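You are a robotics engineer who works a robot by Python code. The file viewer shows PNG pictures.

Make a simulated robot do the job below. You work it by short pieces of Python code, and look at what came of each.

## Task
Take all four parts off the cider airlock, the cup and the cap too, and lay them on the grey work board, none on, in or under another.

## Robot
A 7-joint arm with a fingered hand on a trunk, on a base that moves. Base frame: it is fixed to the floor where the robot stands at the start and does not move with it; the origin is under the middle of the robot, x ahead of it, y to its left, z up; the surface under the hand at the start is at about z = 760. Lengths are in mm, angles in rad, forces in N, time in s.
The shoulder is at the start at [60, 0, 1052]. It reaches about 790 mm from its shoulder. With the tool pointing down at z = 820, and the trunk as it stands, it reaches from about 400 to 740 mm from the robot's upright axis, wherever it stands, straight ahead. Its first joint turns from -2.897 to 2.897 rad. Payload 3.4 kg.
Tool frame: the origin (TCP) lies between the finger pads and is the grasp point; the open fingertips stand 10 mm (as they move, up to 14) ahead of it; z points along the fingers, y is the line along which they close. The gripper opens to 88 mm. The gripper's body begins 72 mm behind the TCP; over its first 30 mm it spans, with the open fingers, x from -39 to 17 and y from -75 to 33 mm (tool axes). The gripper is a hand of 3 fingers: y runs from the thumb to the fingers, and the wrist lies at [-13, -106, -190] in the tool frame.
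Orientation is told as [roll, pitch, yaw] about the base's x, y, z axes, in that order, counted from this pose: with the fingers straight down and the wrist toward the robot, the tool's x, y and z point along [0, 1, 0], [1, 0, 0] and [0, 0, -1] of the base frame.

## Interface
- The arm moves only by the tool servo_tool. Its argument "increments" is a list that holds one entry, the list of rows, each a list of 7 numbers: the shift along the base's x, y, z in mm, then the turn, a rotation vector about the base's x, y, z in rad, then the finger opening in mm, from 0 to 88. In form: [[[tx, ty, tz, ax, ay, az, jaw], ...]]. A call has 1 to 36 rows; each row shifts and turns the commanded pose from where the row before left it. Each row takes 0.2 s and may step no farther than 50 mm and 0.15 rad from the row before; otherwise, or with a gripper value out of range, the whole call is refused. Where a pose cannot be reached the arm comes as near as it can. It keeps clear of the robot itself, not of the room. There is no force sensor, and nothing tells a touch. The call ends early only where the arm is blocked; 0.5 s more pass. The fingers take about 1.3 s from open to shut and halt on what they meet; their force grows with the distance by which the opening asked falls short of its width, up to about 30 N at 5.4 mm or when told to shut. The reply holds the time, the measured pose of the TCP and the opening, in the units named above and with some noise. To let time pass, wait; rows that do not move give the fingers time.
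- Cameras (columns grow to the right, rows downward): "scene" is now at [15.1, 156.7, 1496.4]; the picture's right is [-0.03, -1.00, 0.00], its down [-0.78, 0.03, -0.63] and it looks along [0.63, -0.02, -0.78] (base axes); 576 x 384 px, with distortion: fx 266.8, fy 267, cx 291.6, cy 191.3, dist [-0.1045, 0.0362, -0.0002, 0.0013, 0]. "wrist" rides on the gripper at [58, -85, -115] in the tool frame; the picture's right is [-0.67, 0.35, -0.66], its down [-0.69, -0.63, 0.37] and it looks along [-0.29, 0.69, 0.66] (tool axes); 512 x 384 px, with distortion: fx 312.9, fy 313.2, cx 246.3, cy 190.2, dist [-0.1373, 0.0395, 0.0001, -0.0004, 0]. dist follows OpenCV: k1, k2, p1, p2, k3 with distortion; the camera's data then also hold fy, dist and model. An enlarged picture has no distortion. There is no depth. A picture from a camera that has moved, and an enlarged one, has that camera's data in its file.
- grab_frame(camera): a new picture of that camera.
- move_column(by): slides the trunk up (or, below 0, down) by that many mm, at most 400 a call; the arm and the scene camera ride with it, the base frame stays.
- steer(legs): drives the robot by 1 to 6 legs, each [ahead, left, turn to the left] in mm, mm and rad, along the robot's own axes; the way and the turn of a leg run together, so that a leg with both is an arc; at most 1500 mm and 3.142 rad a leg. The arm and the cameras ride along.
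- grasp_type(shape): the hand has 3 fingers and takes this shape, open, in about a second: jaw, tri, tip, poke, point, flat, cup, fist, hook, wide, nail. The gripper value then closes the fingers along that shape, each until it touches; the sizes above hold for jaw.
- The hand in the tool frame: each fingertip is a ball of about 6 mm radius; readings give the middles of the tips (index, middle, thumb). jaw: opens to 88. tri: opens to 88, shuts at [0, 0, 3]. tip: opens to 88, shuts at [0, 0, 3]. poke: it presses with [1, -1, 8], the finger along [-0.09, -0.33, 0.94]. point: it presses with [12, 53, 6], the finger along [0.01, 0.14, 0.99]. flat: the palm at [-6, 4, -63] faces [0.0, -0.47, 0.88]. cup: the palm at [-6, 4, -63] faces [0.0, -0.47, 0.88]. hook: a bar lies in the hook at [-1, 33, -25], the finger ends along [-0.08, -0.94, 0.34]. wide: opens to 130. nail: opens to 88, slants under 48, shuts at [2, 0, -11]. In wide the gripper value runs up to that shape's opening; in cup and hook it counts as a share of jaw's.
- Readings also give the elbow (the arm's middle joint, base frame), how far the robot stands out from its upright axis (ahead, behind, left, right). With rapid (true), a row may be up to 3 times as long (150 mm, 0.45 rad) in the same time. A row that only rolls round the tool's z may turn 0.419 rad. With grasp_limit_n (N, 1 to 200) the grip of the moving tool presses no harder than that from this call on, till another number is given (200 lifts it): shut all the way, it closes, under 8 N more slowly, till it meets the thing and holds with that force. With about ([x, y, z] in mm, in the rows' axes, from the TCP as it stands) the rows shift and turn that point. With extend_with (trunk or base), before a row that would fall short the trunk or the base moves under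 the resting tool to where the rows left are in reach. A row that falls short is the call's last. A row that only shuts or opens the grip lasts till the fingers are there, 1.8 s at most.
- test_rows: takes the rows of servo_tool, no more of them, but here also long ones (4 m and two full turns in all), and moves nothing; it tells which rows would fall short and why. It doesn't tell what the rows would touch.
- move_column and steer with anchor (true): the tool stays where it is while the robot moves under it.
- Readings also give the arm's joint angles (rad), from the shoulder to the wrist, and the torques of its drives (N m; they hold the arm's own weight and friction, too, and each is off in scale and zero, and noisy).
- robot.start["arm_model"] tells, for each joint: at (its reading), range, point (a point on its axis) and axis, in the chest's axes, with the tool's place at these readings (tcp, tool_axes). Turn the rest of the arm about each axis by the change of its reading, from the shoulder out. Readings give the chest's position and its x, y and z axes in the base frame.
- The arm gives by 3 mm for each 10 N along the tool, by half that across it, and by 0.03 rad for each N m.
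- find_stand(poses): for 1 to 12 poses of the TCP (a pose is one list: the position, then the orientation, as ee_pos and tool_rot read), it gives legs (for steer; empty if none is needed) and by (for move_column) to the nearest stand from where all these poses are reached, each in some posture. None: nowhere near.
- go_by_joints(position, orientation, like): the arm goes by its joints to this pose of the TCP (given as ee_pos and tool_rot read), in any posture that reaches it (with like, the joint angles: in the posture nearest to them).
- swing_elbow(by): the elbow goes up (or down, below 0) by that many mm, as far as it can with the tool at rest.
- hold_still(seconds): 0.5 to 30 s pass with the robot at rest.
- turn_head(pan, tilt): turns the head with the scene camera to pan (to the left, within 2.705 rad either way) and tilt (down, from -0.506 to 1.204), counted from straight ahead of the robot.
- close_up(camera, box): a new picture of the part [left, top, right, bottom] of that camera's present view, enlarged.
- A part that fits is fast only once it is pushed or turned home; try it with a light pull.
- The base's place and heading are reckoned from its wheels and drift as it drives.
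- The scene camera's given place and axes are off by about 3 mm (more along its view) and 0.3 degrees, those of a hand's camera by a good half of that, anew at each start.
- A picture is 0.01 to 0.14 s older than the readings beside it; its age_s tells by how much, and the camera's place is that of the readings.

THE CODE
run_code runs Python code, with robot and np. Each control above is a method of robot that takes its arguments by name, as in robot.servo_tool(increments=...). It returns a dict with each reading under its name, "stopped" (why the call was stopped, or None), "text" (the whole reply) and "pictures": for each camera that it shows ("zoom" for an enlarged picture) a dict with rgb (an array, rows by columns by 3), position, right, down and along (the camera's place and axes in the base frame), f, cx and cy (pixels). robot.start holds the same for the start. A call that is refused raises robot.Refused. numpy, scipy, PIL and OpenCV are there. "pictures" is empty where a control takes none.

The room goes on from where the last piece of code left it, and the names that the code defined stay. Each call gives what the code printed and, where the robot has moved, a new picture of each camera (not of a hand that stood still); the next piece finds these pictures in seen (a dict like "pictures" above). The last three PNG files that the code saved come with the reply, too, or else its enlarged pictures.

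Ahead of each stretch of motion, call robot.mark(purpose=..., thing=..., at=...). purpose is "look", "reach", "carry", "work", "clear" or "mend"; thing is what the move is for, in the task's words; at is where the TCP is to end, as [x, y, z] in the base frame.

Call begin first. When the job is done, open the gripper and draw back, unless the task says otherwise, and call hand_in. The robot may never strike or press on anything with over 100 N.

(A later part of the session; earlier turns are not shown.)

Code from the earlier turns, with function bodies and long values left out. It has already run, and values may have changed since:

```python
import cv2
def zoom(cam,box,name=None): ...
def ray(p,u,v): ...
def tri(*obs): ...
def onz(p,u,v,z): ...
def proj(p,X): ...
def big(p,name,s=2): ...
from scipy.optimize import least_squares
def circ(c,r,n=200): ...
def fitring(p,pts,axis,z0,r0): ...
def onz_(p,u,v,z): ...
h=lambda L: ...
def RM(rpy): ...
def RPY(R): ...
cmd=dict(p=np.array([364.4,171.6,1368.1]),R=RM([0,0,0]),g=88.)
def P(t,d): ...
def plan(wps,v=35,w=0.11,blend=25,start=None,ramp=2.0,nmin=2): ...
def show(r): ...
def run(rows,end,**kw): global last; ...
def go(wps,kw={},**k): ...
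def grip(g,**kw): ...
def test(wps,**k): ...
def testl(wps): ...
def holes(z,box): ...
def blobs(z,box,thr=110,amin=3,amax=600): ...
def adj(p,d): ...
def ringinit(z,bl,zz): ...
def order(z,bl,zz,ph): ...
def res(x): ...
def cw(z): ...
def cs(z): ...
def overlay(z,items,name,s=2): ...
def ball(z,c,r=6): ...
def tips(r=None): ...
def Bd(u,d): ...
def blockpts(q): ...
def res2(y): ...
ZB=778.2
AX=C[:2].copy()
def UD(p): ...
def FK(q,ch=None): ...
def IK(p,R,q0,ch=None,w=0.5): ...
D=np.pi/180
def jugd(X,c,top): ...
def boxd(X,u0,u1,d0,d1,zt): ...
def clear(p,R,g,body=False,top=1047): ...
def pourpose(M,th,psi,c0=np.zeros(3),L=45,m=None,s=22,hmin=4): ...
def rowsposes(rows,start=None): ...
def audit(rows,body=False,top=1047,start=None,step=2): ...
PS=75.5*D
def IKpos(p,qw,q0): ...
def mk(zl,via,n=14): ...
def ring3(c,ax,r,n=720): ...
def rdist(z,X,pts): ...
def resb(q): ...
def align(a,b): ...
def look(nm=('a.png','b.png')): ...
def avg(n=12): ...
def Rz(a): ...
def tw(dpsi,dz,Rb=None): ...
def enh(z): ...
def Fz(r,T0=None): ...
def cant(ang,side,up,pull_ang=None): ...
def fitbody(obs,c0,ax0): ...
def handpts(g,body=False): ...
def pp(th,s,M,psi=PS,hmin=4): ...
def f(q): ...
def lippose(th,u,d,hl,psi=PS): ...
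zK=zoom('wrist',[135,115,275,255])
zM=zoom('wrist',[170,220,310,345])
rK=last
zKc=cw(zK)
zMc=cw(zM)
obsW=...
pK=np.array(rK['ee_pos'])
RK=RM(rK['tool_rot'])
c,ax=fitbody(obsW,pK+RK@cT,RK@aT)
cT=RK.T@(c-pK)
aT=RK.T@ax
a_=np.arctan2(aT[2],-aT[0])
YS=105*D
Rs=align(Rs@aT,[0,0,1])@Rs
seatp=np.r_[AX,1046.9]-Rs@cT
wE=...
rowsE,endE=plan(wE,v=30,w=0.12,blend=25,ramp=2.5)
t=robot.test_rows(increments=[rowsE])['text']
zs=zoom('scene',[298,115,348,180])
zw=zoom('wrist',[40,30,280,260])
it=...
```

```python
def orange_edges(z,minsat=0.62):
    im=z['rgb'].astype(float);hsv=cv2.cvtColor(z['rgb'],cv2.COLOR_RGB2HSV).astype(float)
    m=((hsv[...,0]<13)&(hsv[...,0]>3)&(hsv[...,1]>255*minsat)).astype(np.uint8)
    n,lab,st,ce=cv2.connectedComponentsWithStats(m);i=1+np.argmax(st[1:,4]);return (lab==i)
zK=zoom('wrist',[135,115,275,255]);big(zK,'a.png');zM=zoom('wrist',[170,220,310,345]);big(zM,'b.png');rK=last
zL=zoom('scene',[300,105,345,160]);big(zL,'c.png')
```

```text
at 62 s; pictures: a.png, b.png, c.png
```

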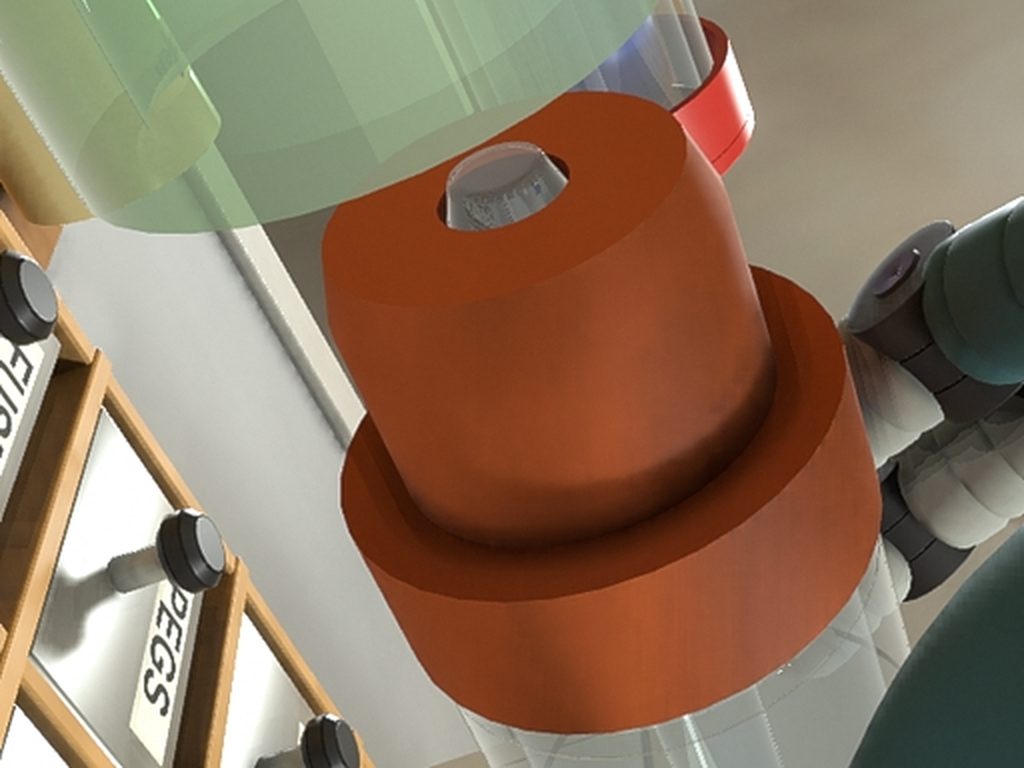

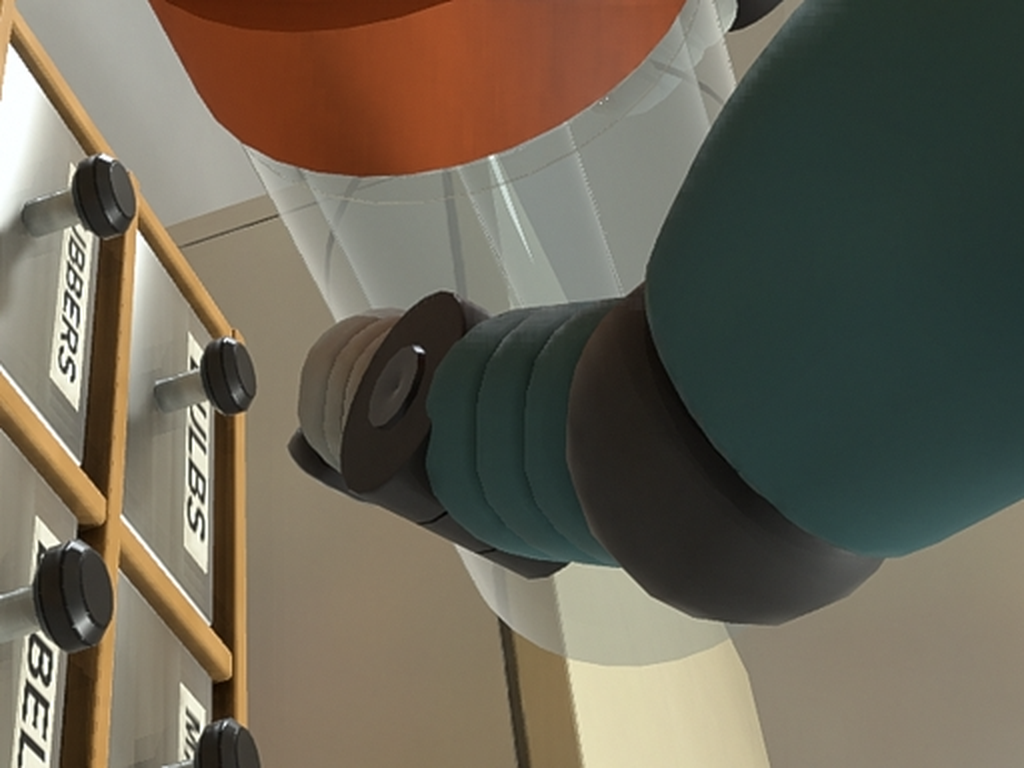

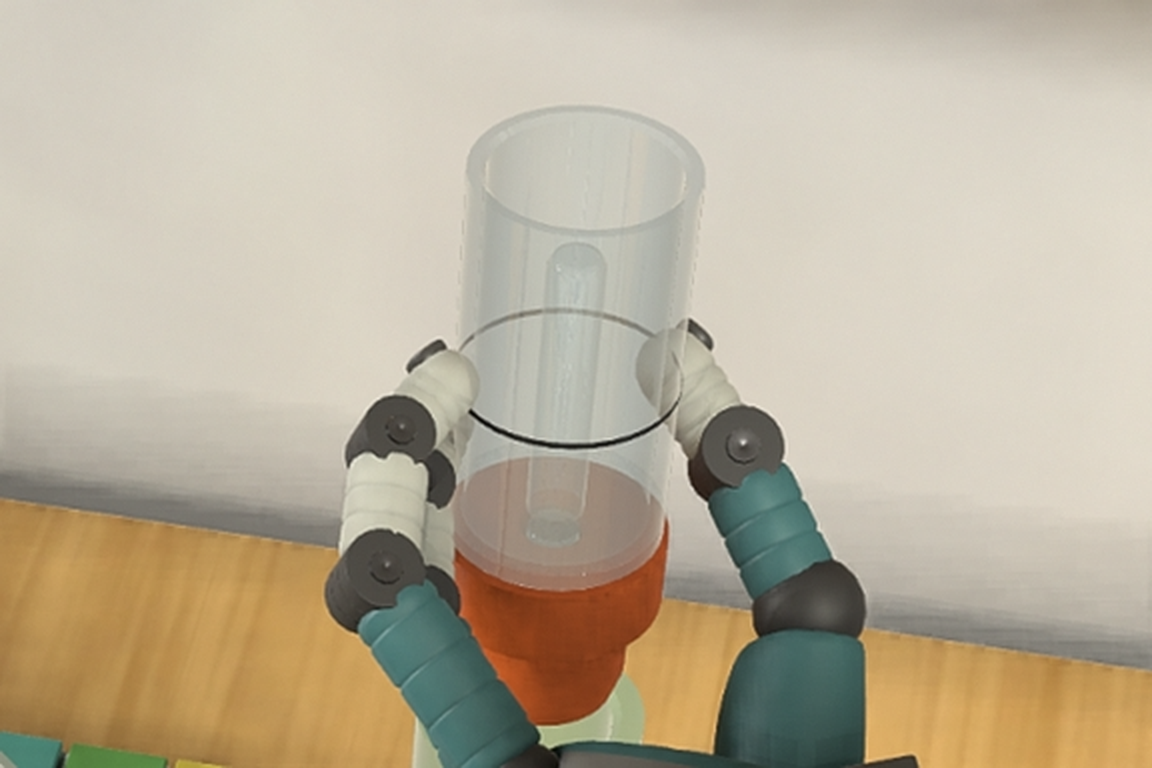

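```python
zKc=cw(zK);zMc=cw(zM);zLc=cs(zL)
obsW=[(zKc,'pb',h([(322,255),(333,212),(570,92),(620,93),(670,113),(685,155),(640,222),(540,282),(430,306),(350,295)])),
     (zKc,'fb',h([(366,413),(341,485),(360,550),(430,595),(520,601),(640,570),(750,510),(825,430),(843,350),(810,292),(755,266)])),
     (zKc,'ft',h([(450,700),(540,732),(650,722),(760,678),(845,605),(881,515)])),
     (zMc,'rim',h([(495,612),(555,655),(630,665),(700,652),(728,638)]))]
obsS=[(zLc,'rim',h([(467,168),(505,122),(585,104),(665,125),(705,178)])),(zLc,'line',h([(472,412),(520,438),(580,445),(640,433),(680,395),(550,310),(490,323)]))]
pK=np.array(rK['ee_pos']);RK=RM(rK['tool_rot'])
for o in (obsW,obsW+obsS):
    c,ax=fitbody(o,pK+RK@cT,RK@aT);print(c,ax,'plug end',c-34.5*ax)
cT=RK.T@(c-pK);aT=RK.T@ax;print(cT,aT,np.degrees(np.arctan2(aT[2],-aT[0])))
# neck as the hand camera sees it
zwc=cw(zw)
def fn(q): return rdist(zwc,circ(q,20.8,720),h([(432,415),(470,435),(540,430),(620,400),(700,355),(750,315),(772,280)]))+[(q[2]-1032.5)/1.0]
s=least_squares(fn,[*AX,1032.5]);print('neck',s.x,np.abs(s.fun).max())
```

```text
fit 2.5 [0.092  0.1595 0.1379 0.002  0.002 ]
[ 506.6021   70.9063 1078.5603] [0.0508 0.0017 0.9987] plug end [ 504.8484   70.8492 1044.105 ]
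fit 3.7 [0.0712 0.1249 0.1032 0.0026 0.0022]
[ 506.5914   70.9776 1078.5799] [0.0496 0.0033 0.9988] plug end [ 504.8792   70.8653 1044.1226]
[ 16.0603  -0.6548 -13.844 ] [-0.8554  0.0243  0.5174] 31.17083557268116
neck [ 508.57     70.7474 1031.6681] 1.5219797784670441
at 62 s; pictures: none, as the robot has not moved
```

```python
Rc=align(ax,[0,0,1]);R2=Rc@cmd['R']
seat2=np.array([508.1,71.4,1046.6])+Rc@(pK-c)+(cmd['p']-pK);print(seat2,RPY(R2))
T0=np.array(last['joint torques'])
wF=[(seat2+[0,0,25],R2,0),(seat2+[0,0,-1.5],R2,0)]
rows,end=plan(wF,v=6,w=0.04,blend=2,ramp=1.2);t=robot.test_rows(increments=[rows])['text'];print(len(rows),t)
if t.startswith('every'): r=run(rows,end);print(Fz(r))
look();
```

```text
[ 511.8356   73.9089 1067.6832] [-2.1174 -0.0236  1.834 ]
7 every row is in reach
fingertips at the last pose, as now bent (base frame): [[513.0, 94.0, 1063.0], [504.0, 95.0, 1076.0], [518.0, 54.0, 1068.0]]
{'stopped': None, 'time': 63.4, 'ee_pos': [512.3, 73.6, 1066.8], 'tool_rot': [-2.117, -0.019, 1.831], 'opening': 25.8, 'joint angles': [0.38, 0.593, 0.168, 2.157, -1.126, -1.77, -1.559], 'joint torques': [-0.1, -7.2, 0.56, -1.56, -0.18, 0.02, 0.13], 'elbow': [222.0, -58.8, 1248.4], 'chest position': [-0.3, 0.6, 1052.3], 'fingertips': [[5.0, 18.8, 3.0], [-10.4, 23.5, 2.9], [-4.6, -20.1, 1.7]]}
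[-1.1  0.8 -3.8]
at 63 s; pictures: scene, wrist, a.png, b.png
```

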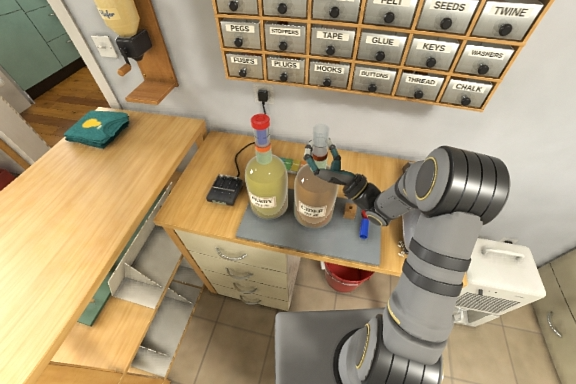

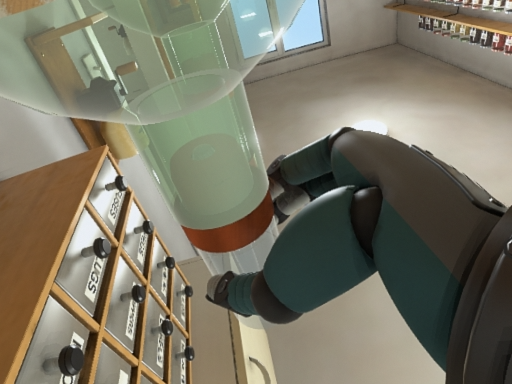

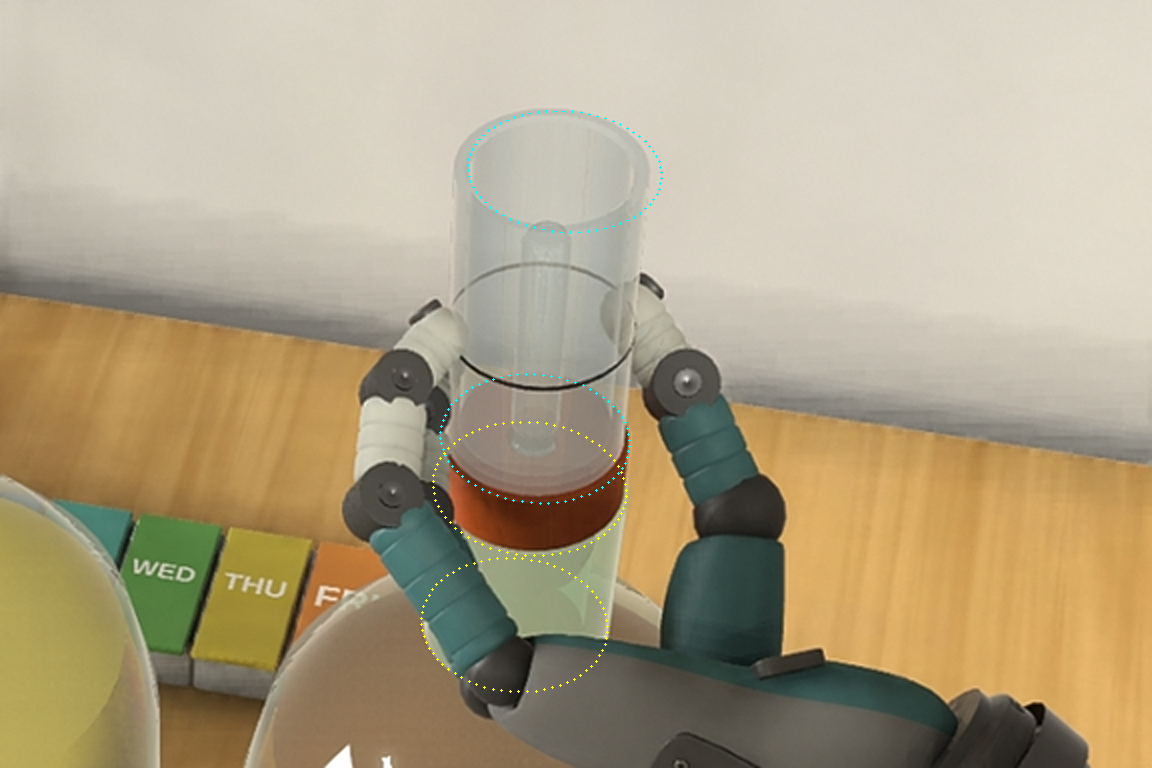

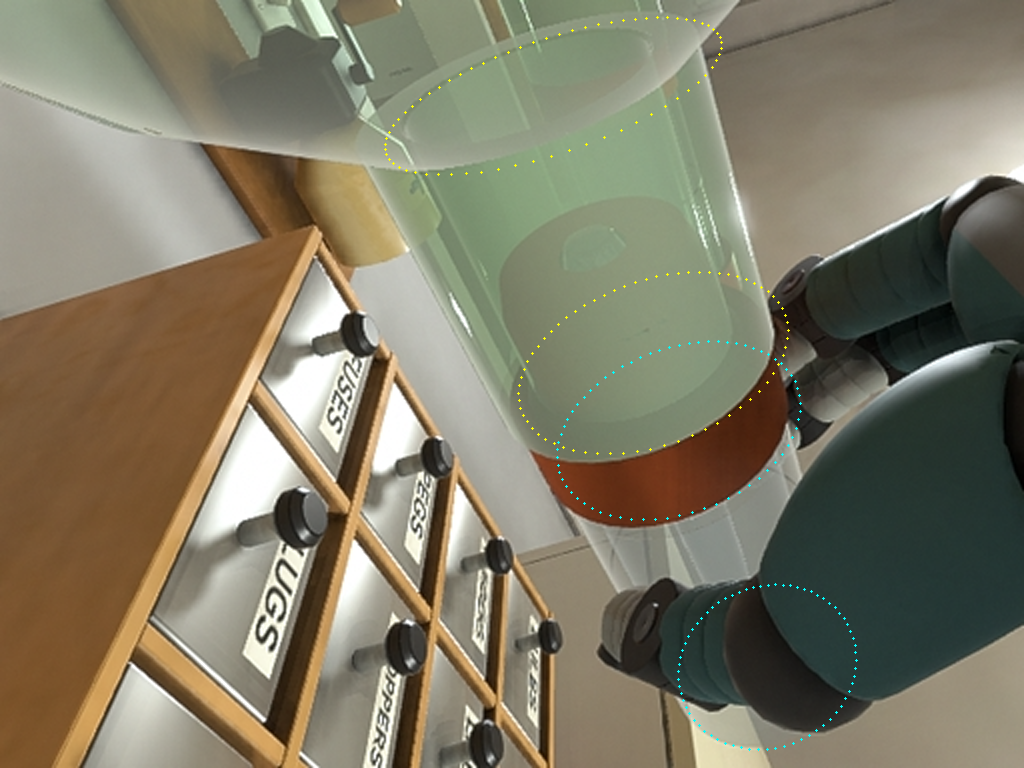

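```python
BETA=38*D;RF=RM([-np.pi/2+BETA,0,YS]);hS=np.array([np.sin(YS),-np.cos(YS),0])
pF=np.r_[AX+[0.3,-0.3],1043.4]-2.7*hS
wG=[(pF+[0,0,12],RM([-np.pi/2+10*D,0,YS]),68),(pF,RF,62)]
st=dict(cmd);st['g']=64
rows,end=plan(wG,v=10,w=0.135,blend=8,ramp=1.5,start=st);t=robot.test_rows(increments=[rows])['text'];print(len(rows),t)
if t.startswith('every'):
    robot.mark(purpose='reach',thing='bung of the cider airlock',at=[float(v) for v in pF])
    grip(64);run(rows,end);print(pF,tips().round(1))
zs=zoom('scene',[295,115,355,185]);zw=zoom('wrist',[120,140,330,350])
it=[(circ([*AX,1032.5],20,70),(255,255,0)),(circ([*AX,1046.9],20,70),(0,255,255)),(circ([*AX,1116.6],18.8,70),(0,255,255))]
overlay(cs(zs),it+[(ball(cs(zs),t),(0,255,0)) for t in tips()],'a.png');overlay(cw(zw),it+[(ball(cw(zw),t),(0,255,0)) for t in tips()],'b.png')
```

```text
11 every row is in reach
fingertips at the last pose, as now bent (base frame): [[501.0, 89.0, 1037.0], [509.0, 96.0, 1048.0], [516.0, 53.0, 1045.0]]
{'stopped': None, 'time': 64.8, 'ee_pos': [512.4, 74.9, 1066.8], 'tool_rot': [-2.114, -0.018, 1.836], 'opening': 63.7, 'joint angles': [0.38, 0.593, 0.168, 2.159, -1.127, -1.77, -1.56], 'joint torques': [0.43, -9.16, 0.82, -2.36, 0.22, -0.58, 0.09], 'elbow': [222.0, -58.8, 1248.4], 'chest position': [-0.1, 0.8, 1052.1], 'fingertips': [[4.5, 36.6, 2.8], [-8.4, 39.3, 2.5], [-0.4, -39.7, 2.0]]}
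{'stopped': None, 'time': 67.6, 'ee_pos': [506.2, 71.9, 1043.1], 'tool_rot': [-0.908, 0.0, 1.833], 'opening': 61.4, 'joint angles': [0.297, 0.115, 0.101, 2.019, -1.885, -1.025, 0.058], 'joint torques': [0.19, -7.44, 0.29, -3.77, 0.55, -0.17, 0.07], 'elbow': [121.5, -14.2, 1307.2], 'chest position': [-0.3, 0.9, 1052.1], 'fingertips': [[4.5, 36.6, 2.8], [-8.9, 37.6, 2.5], [-0.5, -37.5, 2.1]]}
[ 505.2746   71.1211 1043.4   ] [[ 496.2  107.1 1037.8]
 [ 503.6  110.1 1048.6]
 [ 517.8   36.2 1042.2]]
at 68 s; pictures: scene, wrist, a.png, b.png
```

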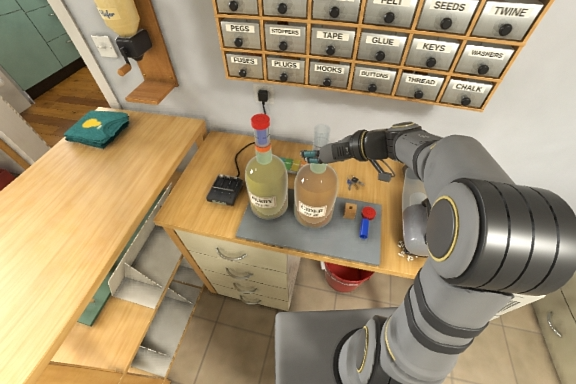

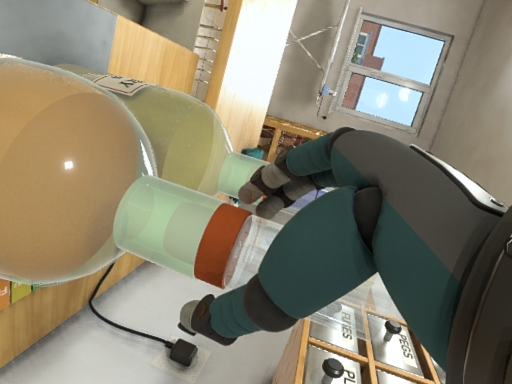

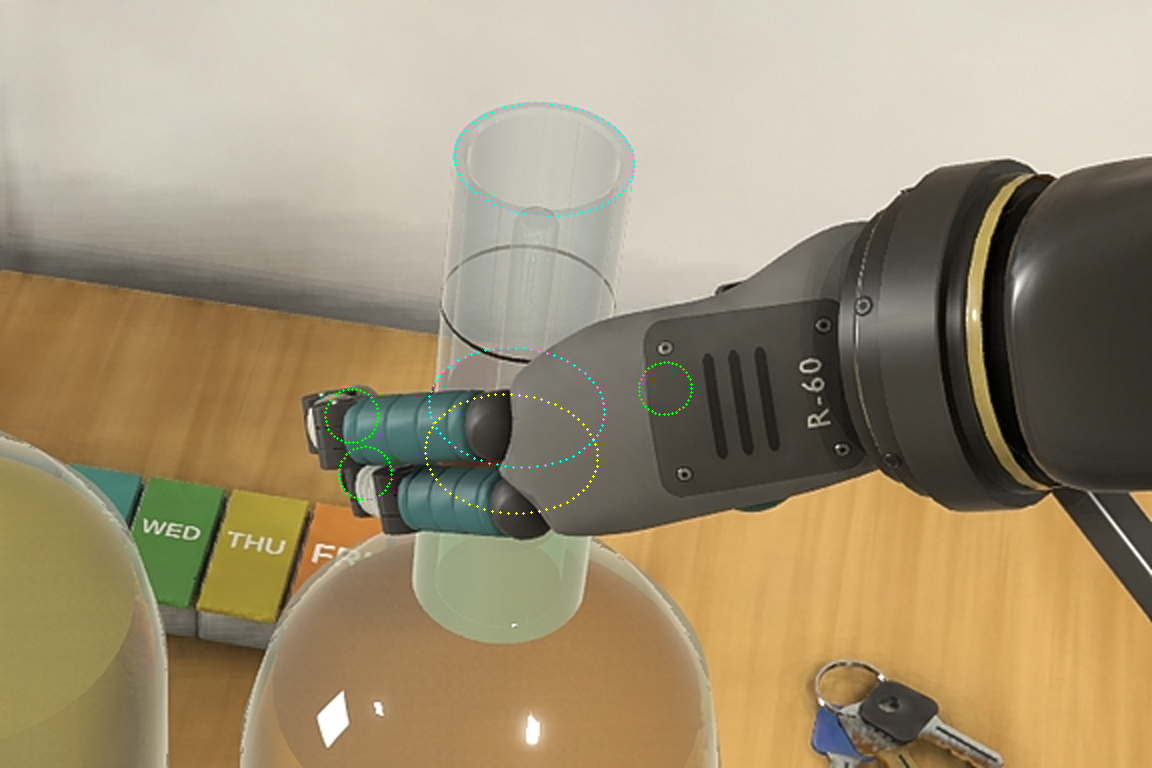

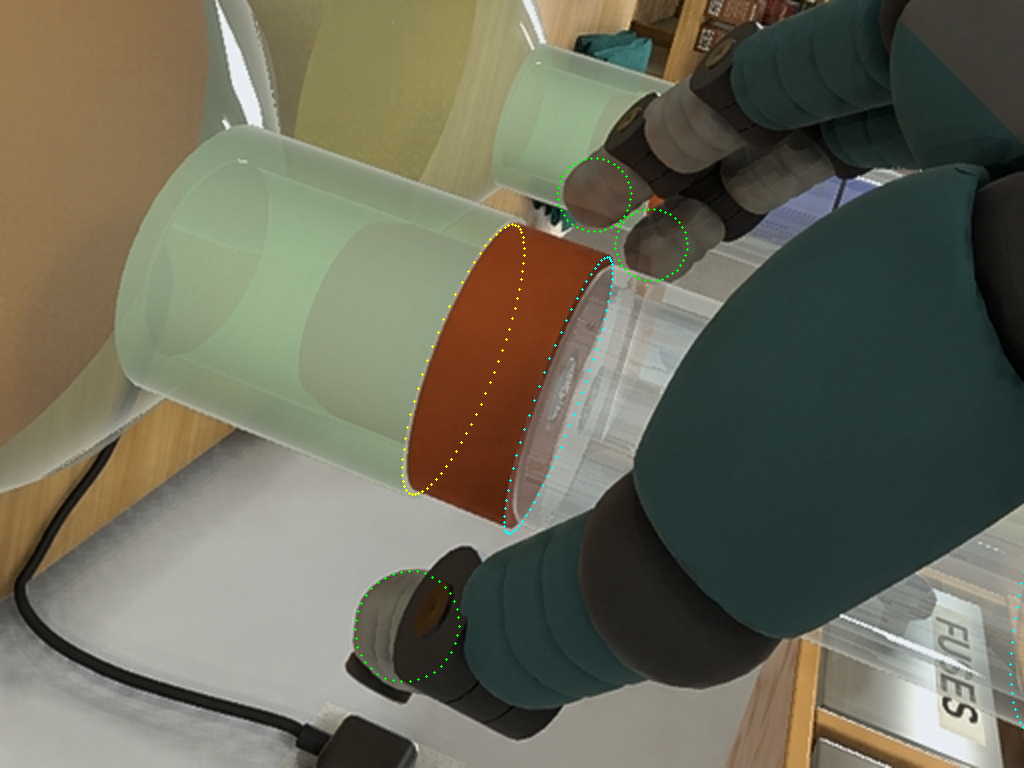

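```python
T0=np.array(last['joint torques'])
r=grip(0,grasp_limit_n=200);print(Fz(r),tips().round(1))
zs=zoom('scene',[295,115,355,185]);zw=zoom('wrist',[150,160,310,320])
overlay(cs(zs),it,'a.png');overlay(cw(zw),it+[(ball(cw(zw),t),(0,255,0)) for t in tips()],'b.png')
```

```text
{'stopped': None, 'time': 69.6, 'ee_pos': [505.7, 72.2, 1042.9], 'tool_rot': [-0.908, 0.0, 1.833], 'opening': 27.2, 'joint angles': [0.297, 0.113, 0.101, 2.023, -1.885, -1.023, 0.056], 'joint torques': [0.08, -7.39, 0.31, -4.09, 0.52, -0.26, 0.19], 'elbow': [119.9, -13.6, 1305.9], 'chest position': [-0.3, 0.8, 1052.1], 'fingertips': [[1.7, 22.0, 3.2], [-10.0, 20.2, 2.8], [0.4, -23.3, 1.7]]}
[-0.7 -0.1  0.4] [[ 501.4   93.8 1039.6]
 [ 508.5   93.9 1049.1]
 [ 512.8   50.  1041.5]]
at 70 s; pictures: scene, wrist, a.png, b.png
```

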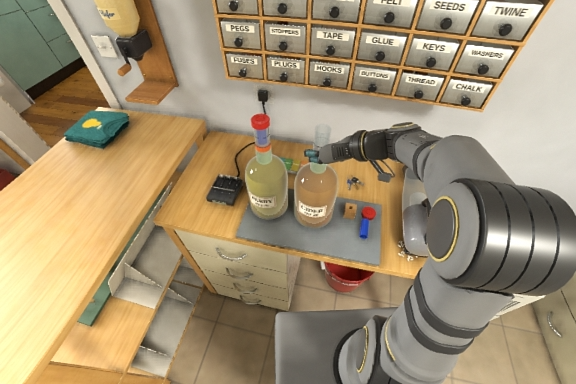

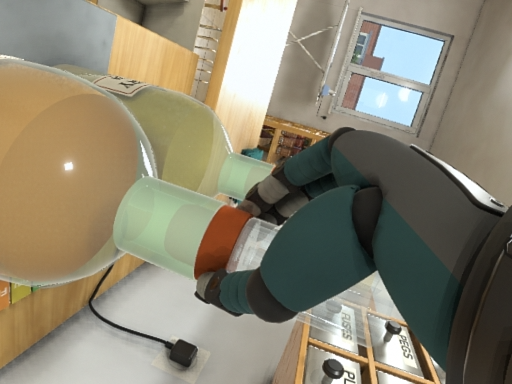

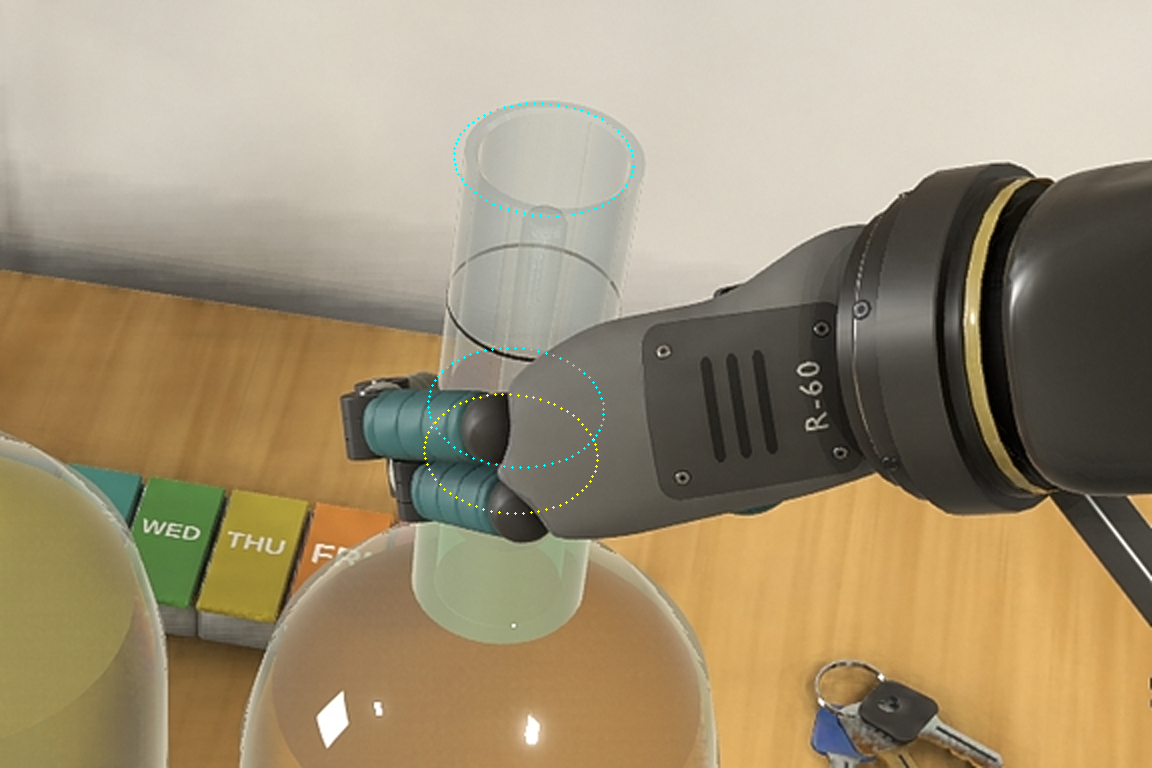

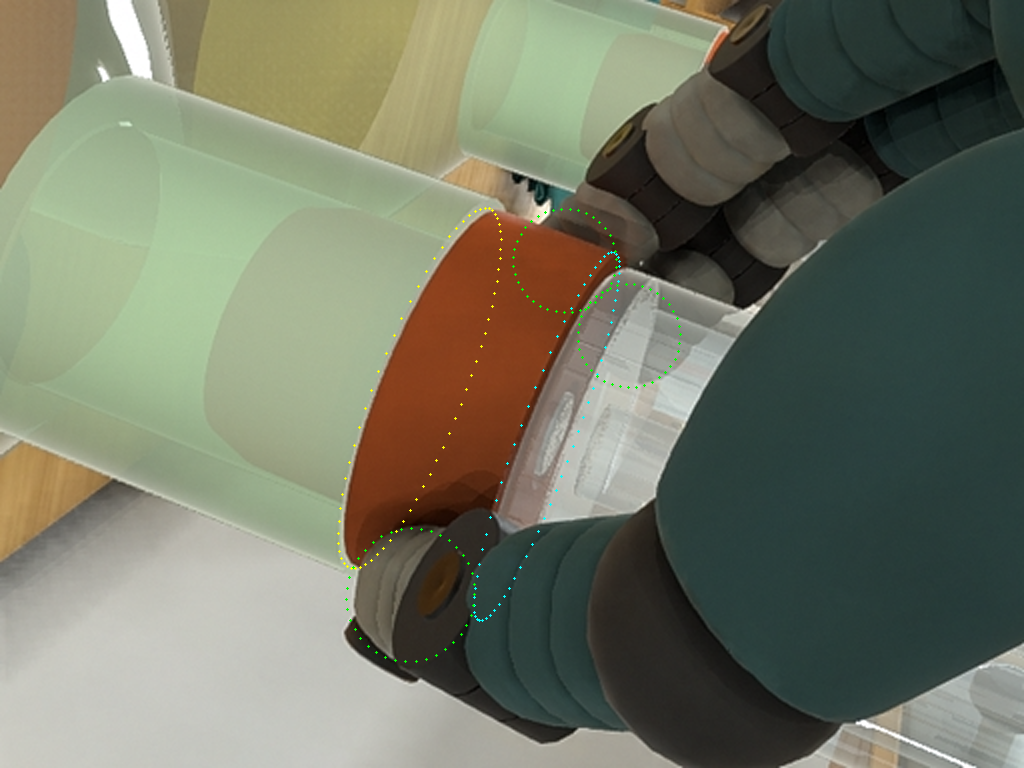

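```python
RFm=RM(last['tool_rot']);cT=RFm.T@(np.r_[AX,1046.9]-np.array(last['ee_pos']));aT=RFm.T@[0,0,1.];mT=aT.copy();c0=cT+22.3*aT;print(cT,aT)
PR=Bd(172,43);pP=np.r_[PR,ZB+36.5]-RF@cT;print(pP)
wH=[(cmd['p']+[0,0,42],RF,0),([430,45,1075],RF,0),(pP+[-6,-4,170],RF,0),(pP+[0,0,9],RF,0)]
rows,end=plan(wH,v=36,blend=21,ramp=2.5);audit(rows,True,top=1032);t=robot.test_rows(increments=[rows])['text'];print(len(rows),t)
robot.mark(purpose='carry',thing='bung of the cider airlock, with the body in it',at=[float(v) for v in pP])
if t.startswith('every'): run(rows,end)
zK=zoom('wrist',[110,150,290,330]);big(zK,'a.png');zL=zoom('scene',[295,200,360,275]);big(zL,'b.png');rK=last
```

```text
[-4.2592 -0.5654 -1.0444] [-0.7883  0.     -0.6153]
[405.3397  50.2265 810.7008]
i p ['jug', 'perry', 'blk', 'cap', 'vac', 'brd'] wdist
[[   0  505   71 1050  -15   95  222  267  198  260  365]
 [   2  489   65 1083   18  106  250  292  222  292  364]
 [   4  431   46 1069   45  153  236  274  200  278  313]
 [   6  409   46 1009   38  141  189  228  151  219  270]
 [   8  401   47  945   21  128  142  183  107  154  250]
 [  10  403   49  879   17  124  102  141   80   89  255]
 [  12  405   50  826   15  121   82  119   57   36  270]
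 [  13  405   50  820   15  121   82  117   53   29  273]]
14 every row is in reach
fingertips at the last pose, as now bent (base frame): [[402.0, 72.0, 815.0], [409.0, 73.0, 824.0], [414.0, 29.0, 817.0]]
{'stopped': None, 'time': 72.9, 'ee_pos': [407.3, 51.0, 818.8], 'tool_rot': [-0.908, -0.002, 1.833], 'opening': 24.8, 'joint angles': [0.403, 0.597, 0.04, 2.4, -1.482, -1.018, -0.967], 'joint torques': [0.54, -8.31, 0.35, -1.3, 0.06, -0.61, 0.16], 'elbow': [219.2, -67.5, 1249.5], 'chest position': [-0.5, 0.4, 1051.8], 'fingertips': [[4.0, 22.2, 2.9], [-9.8, 19.2, 2.1], [2.6, -22.8, 1.8]]}
at 73 s; pictures: scene, wrist, a.png, b.png
```

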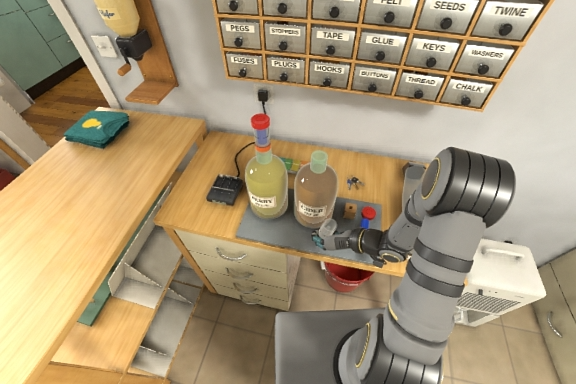

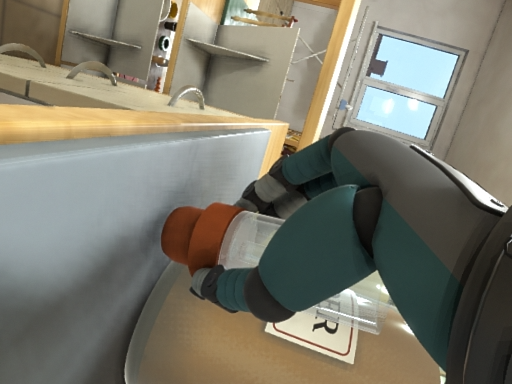

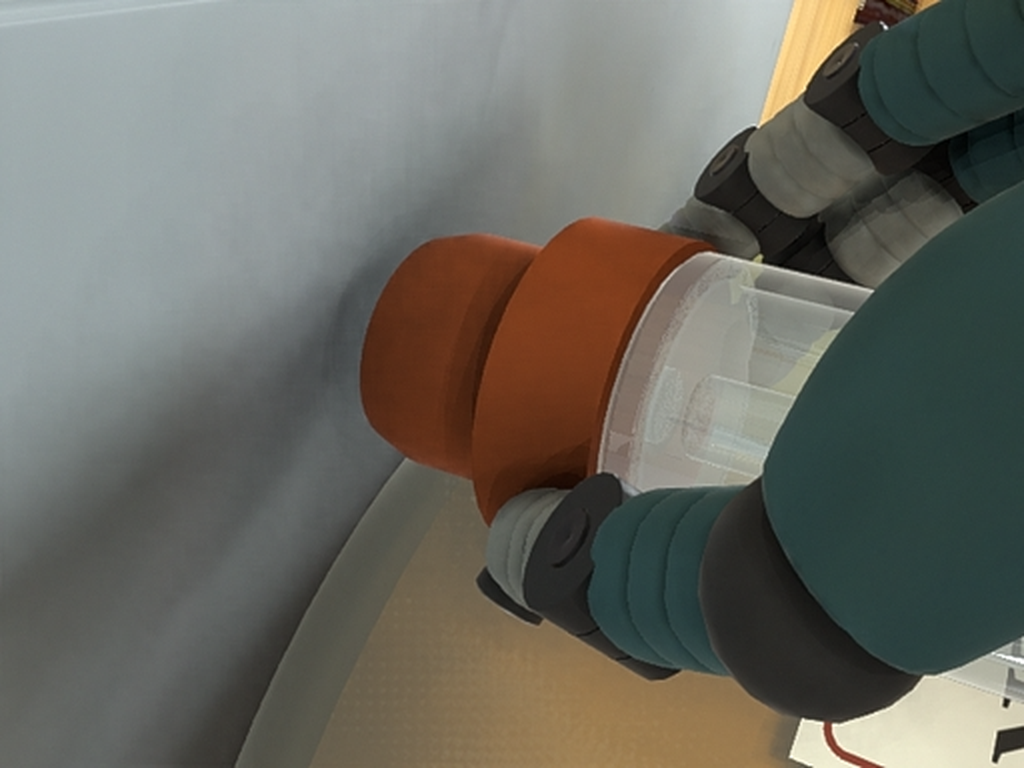

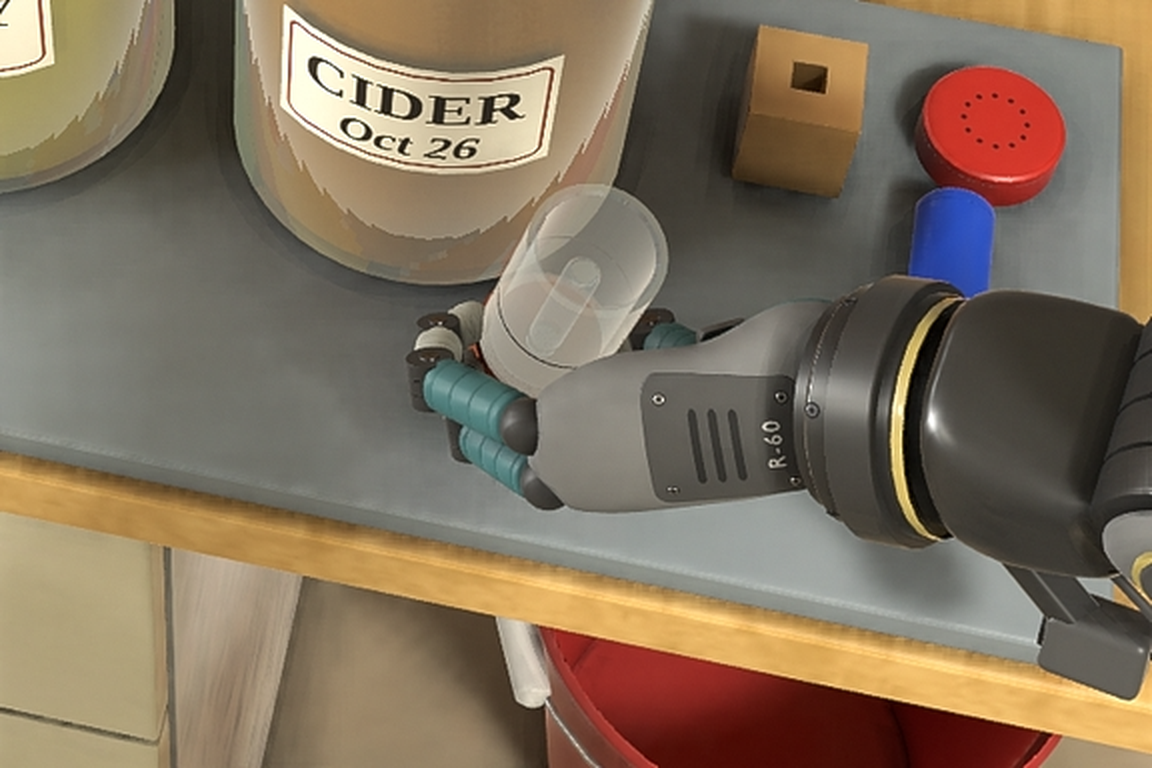

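```python
zKc=cw(zK);zLc=cs(zL)
obsW=[(zKc,'pb',h([(440,238),(405,258),(375,308),(360,370),(368,420)])),
      (zKc,'fb',h([(580,220),(540,253),(505,312),(480,385),(472,450),(480,510)])),
      (zKc,'ft',h([(712,244),(690,241),(655,278),(620,345),(598,420),(591,470)]))]
obsS=[(zLc,'rim',h([(545,203),(590,183),(635,198),(664,240),(663,280)])),(zLc,'line',h([(494,305),(503,335),(525,356),(560,367)]))]
pK=np.array(rK['ee_pos']);RK=RM(rK['tool_rot'])
for o in (obsW,obsW+obsS):
    c,ax=fitbody(o,pK+RK@cT,[0.05,-0.15,1]);print(c,ax,'stem tip',c-36.5*ax,UD(c-36.5*ax))
zM=zoom('wrist',[290,270,410,370])
overlay(cw(zM),[(ring3(c+69.8*ax,ax,18.8,80),(0,255,255))],'a.png')
overlay(zLc,[(ring3(c+69.8*ax,ax,18.8,80),(0,255,255)),(ring3(c+30.4*ax,ax,18.8,80),(0,255,255))],'b.png')
```

```text
fit 1.1 [0.8682 1.0662 0.5025 0.0085 0.0115]
[406.6322  49.2118 821.6555] [-0.1877 -0.088   0.9783] stem tip [413.4845  52.4225 785.9486] [176.  48.]
fit 3.4 [0.2687 0.3009 0.1364 0.0054 0.0047]
[406.3354  49.0574 821.7612] [-0.1973 -0.0862  0.9766] stem tip [413.5356  52.2046 786.1171] [175.  49.]
at 73 s; pictures: a.png, b.png
```

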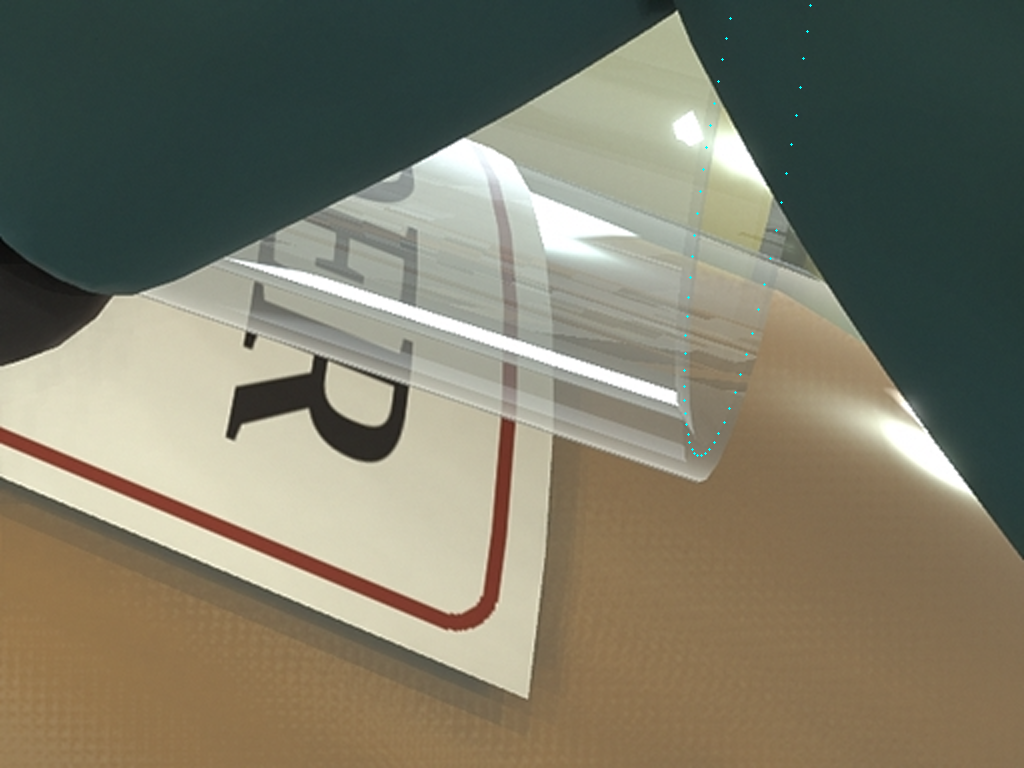

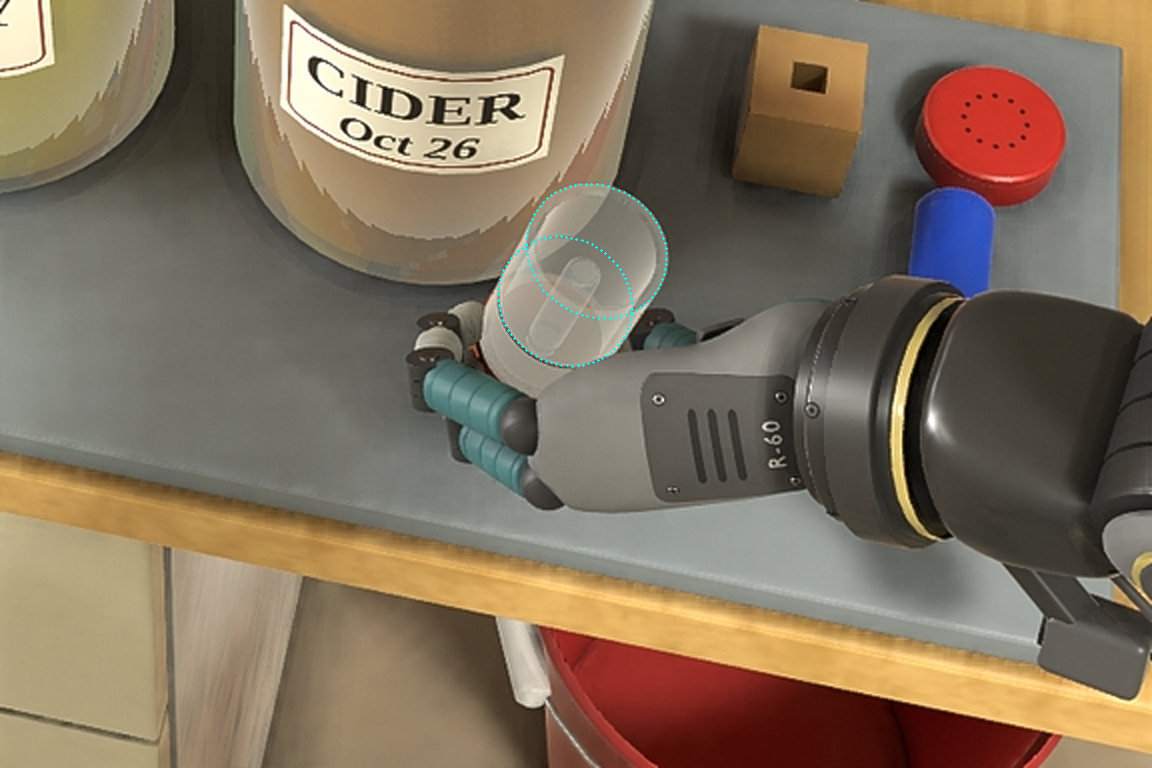

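```python
T0=np.array(last['joint torques'])
ax2=ax+0.035*np.array([-hS[0],-hS[1],0]);ax2/=np.linalg.norm(ax2)
Rc=align(ax2,[0,0,1]);R3=Rc@cmd['R']
touch=np.r_[Bd(172,45),777.6+36.5]+Rc@(pK-c)+(cmd['p']-pK);print(touch,RPY(R3))
wI=[(touch+[0,0,5],R3,0),(touch+[0,0,-8],R3,0)]
rows,end=plan(wI,v=5,w=0.1,blend=1,ramp=1);t=robot.test_rows(increments=[rows])['text'];print(len(rows),t)
robot.mark(purpose='work',thing='bung pressed on the board to push the stem of the body loose',at=[float(v) for v in touch+[0,0,-2]])
if t.startswith('every'): r=run(rows,end);print(Fz(r),np.array(r['ee_pos'])-cmd['p'])
zK=zoom('wrist',[110,150,290,330]);big(zK,'a.png');zL=zoom('scene',[295,200,360,275]);big(zL,'b.png');rK=last
```

```text
[407.4384  50.5157 811.7273] [-0.659   0.032   1.8366]
7 every row is in reach
fingertips at the last pose, as now bent (base frame): [[401.0, 71.0, 797.0], [413.0, 72.0, 806.0], [413.0, 28.0, 800.0]]
{'stopped': None, 'time': 75.0, 'ee_pos': [408.3, 52.1, 807.5], 'tool_rot': [-0.667, 0.029, 1.842], 'opening': 24.8, 'joint angles': [0.295, 0.548, 0.026, 2.318, -1.655, -0.845, -0.576], 'joint torques': [1.26, -4.68, -1.37, -0.63, 0.02, 1.37, 0.17], 'elbow': [219.0, -46.6, 1253.2], 'chest position': [-2.2, -0.1, 1052.8], 'fingertips': [[4.0, 22.2, 2.9], [-10.2, 21.8, 3.1], [-7.4, -20.4, 2.0]]}
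[  3.1  -1.4 -13.1] [0.8616 1.5843 3.7727]
at 75 s; pictures: scene, wrist, a.png, b.png
```

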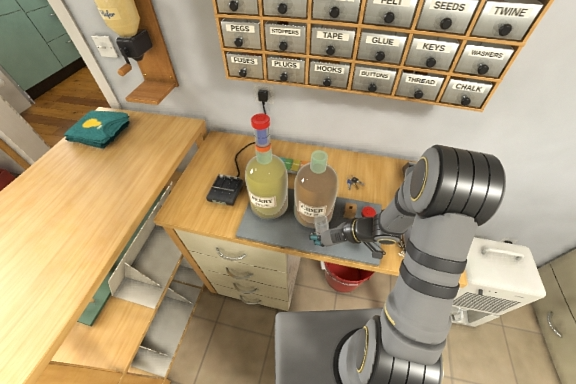

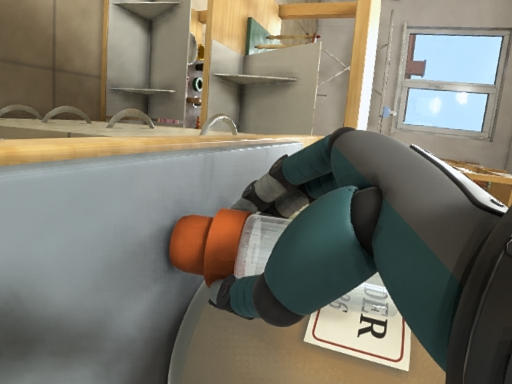

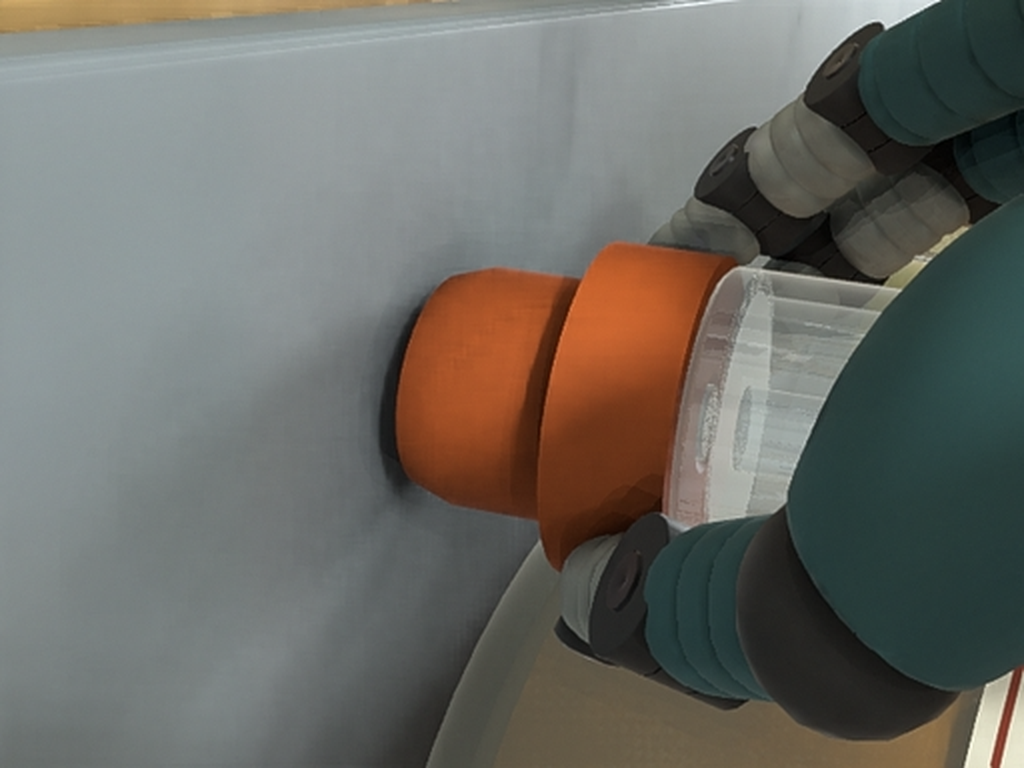

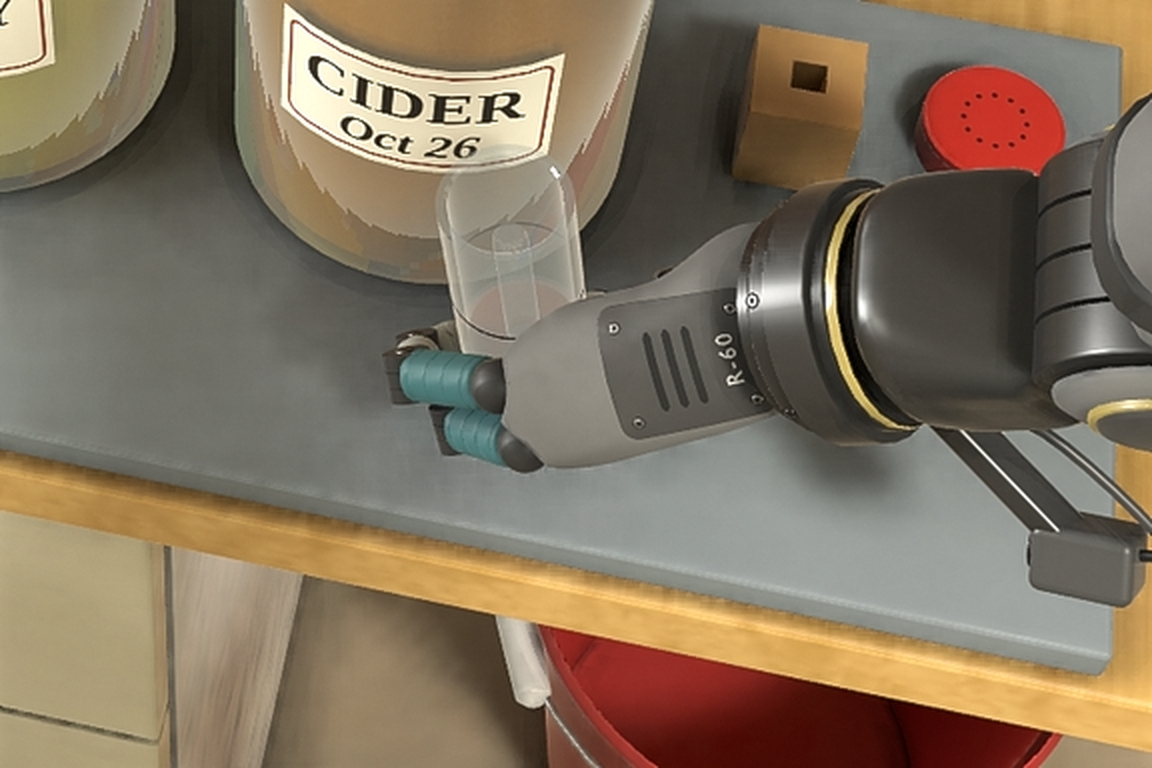

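```python
zKc=cw(zK);zLc=cs(zL)
obsW=[(zKc,'pb',h([(450,279),(425,305),(405,355),(396,410),(403,462)])),
      (zKc,'fb',h([(610,244),(582,278),(558,345),(542,420),(537,495),(545,550)])),
      (zKc,'ft',h([(735,259),(712,270),(692,325),(676,400),(665,470),(663,510)]))]
obsS=[(zLc,'rim',h([(437,208),(455,168),(505,145),(555,165),(577,205)])),(zLc,'line',h([(458,312),(478,331),(512,341)]))]
pK=np.array(rK['ee_pos']);RK=RM(rK['tool_rot'])
for o in (obsW,obsW+obsS):
    c,ax=fitbody(o,[406,50,813],[0.0,0.15,1]);print(c,ax,'stem tip',c-36.5*ax,'low edge',(c-34.5*ax)[2]-13.2*np.hypot(*ax[:2]))
print(tips().round(1),[(round((t-c)@ax,1),round(np.linalg.norm(np.cross(t-c,ax)),1)) for t in tips()])
z=zoom('wrist',[215,195,275,290]);big(z,'a.png')
```

```text
fit 0.8 [0.7127 0.9316 0.6962 0.0098 0.0117]
[411.6247  55.2993 812.0798] [0.027  0.1651 0.9859] stem tip [410.6375  49.2717 776.0944] low edge 775.8573571780502
fit 1.5 [0.2515 0.3133 0.1948 0.0057 0.005 ]
[410.6887  53.9418 813.0867] [0.0176 0.1507 0.9884] stem tip [410.0451  48.4428 777.0091] low edge 776.9836607274173
[[401.1  73.  802.1]
 [412.   75.9 810.7]
 [420.5  34.4 811.1]] [(np.float64(-8.2), np.float64(22.6)), (np.float64(1.0), np.float64(22.1)), (np.float64(-4.7), np.float64(21.4))]
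at 75 s; pictures: a.png
```

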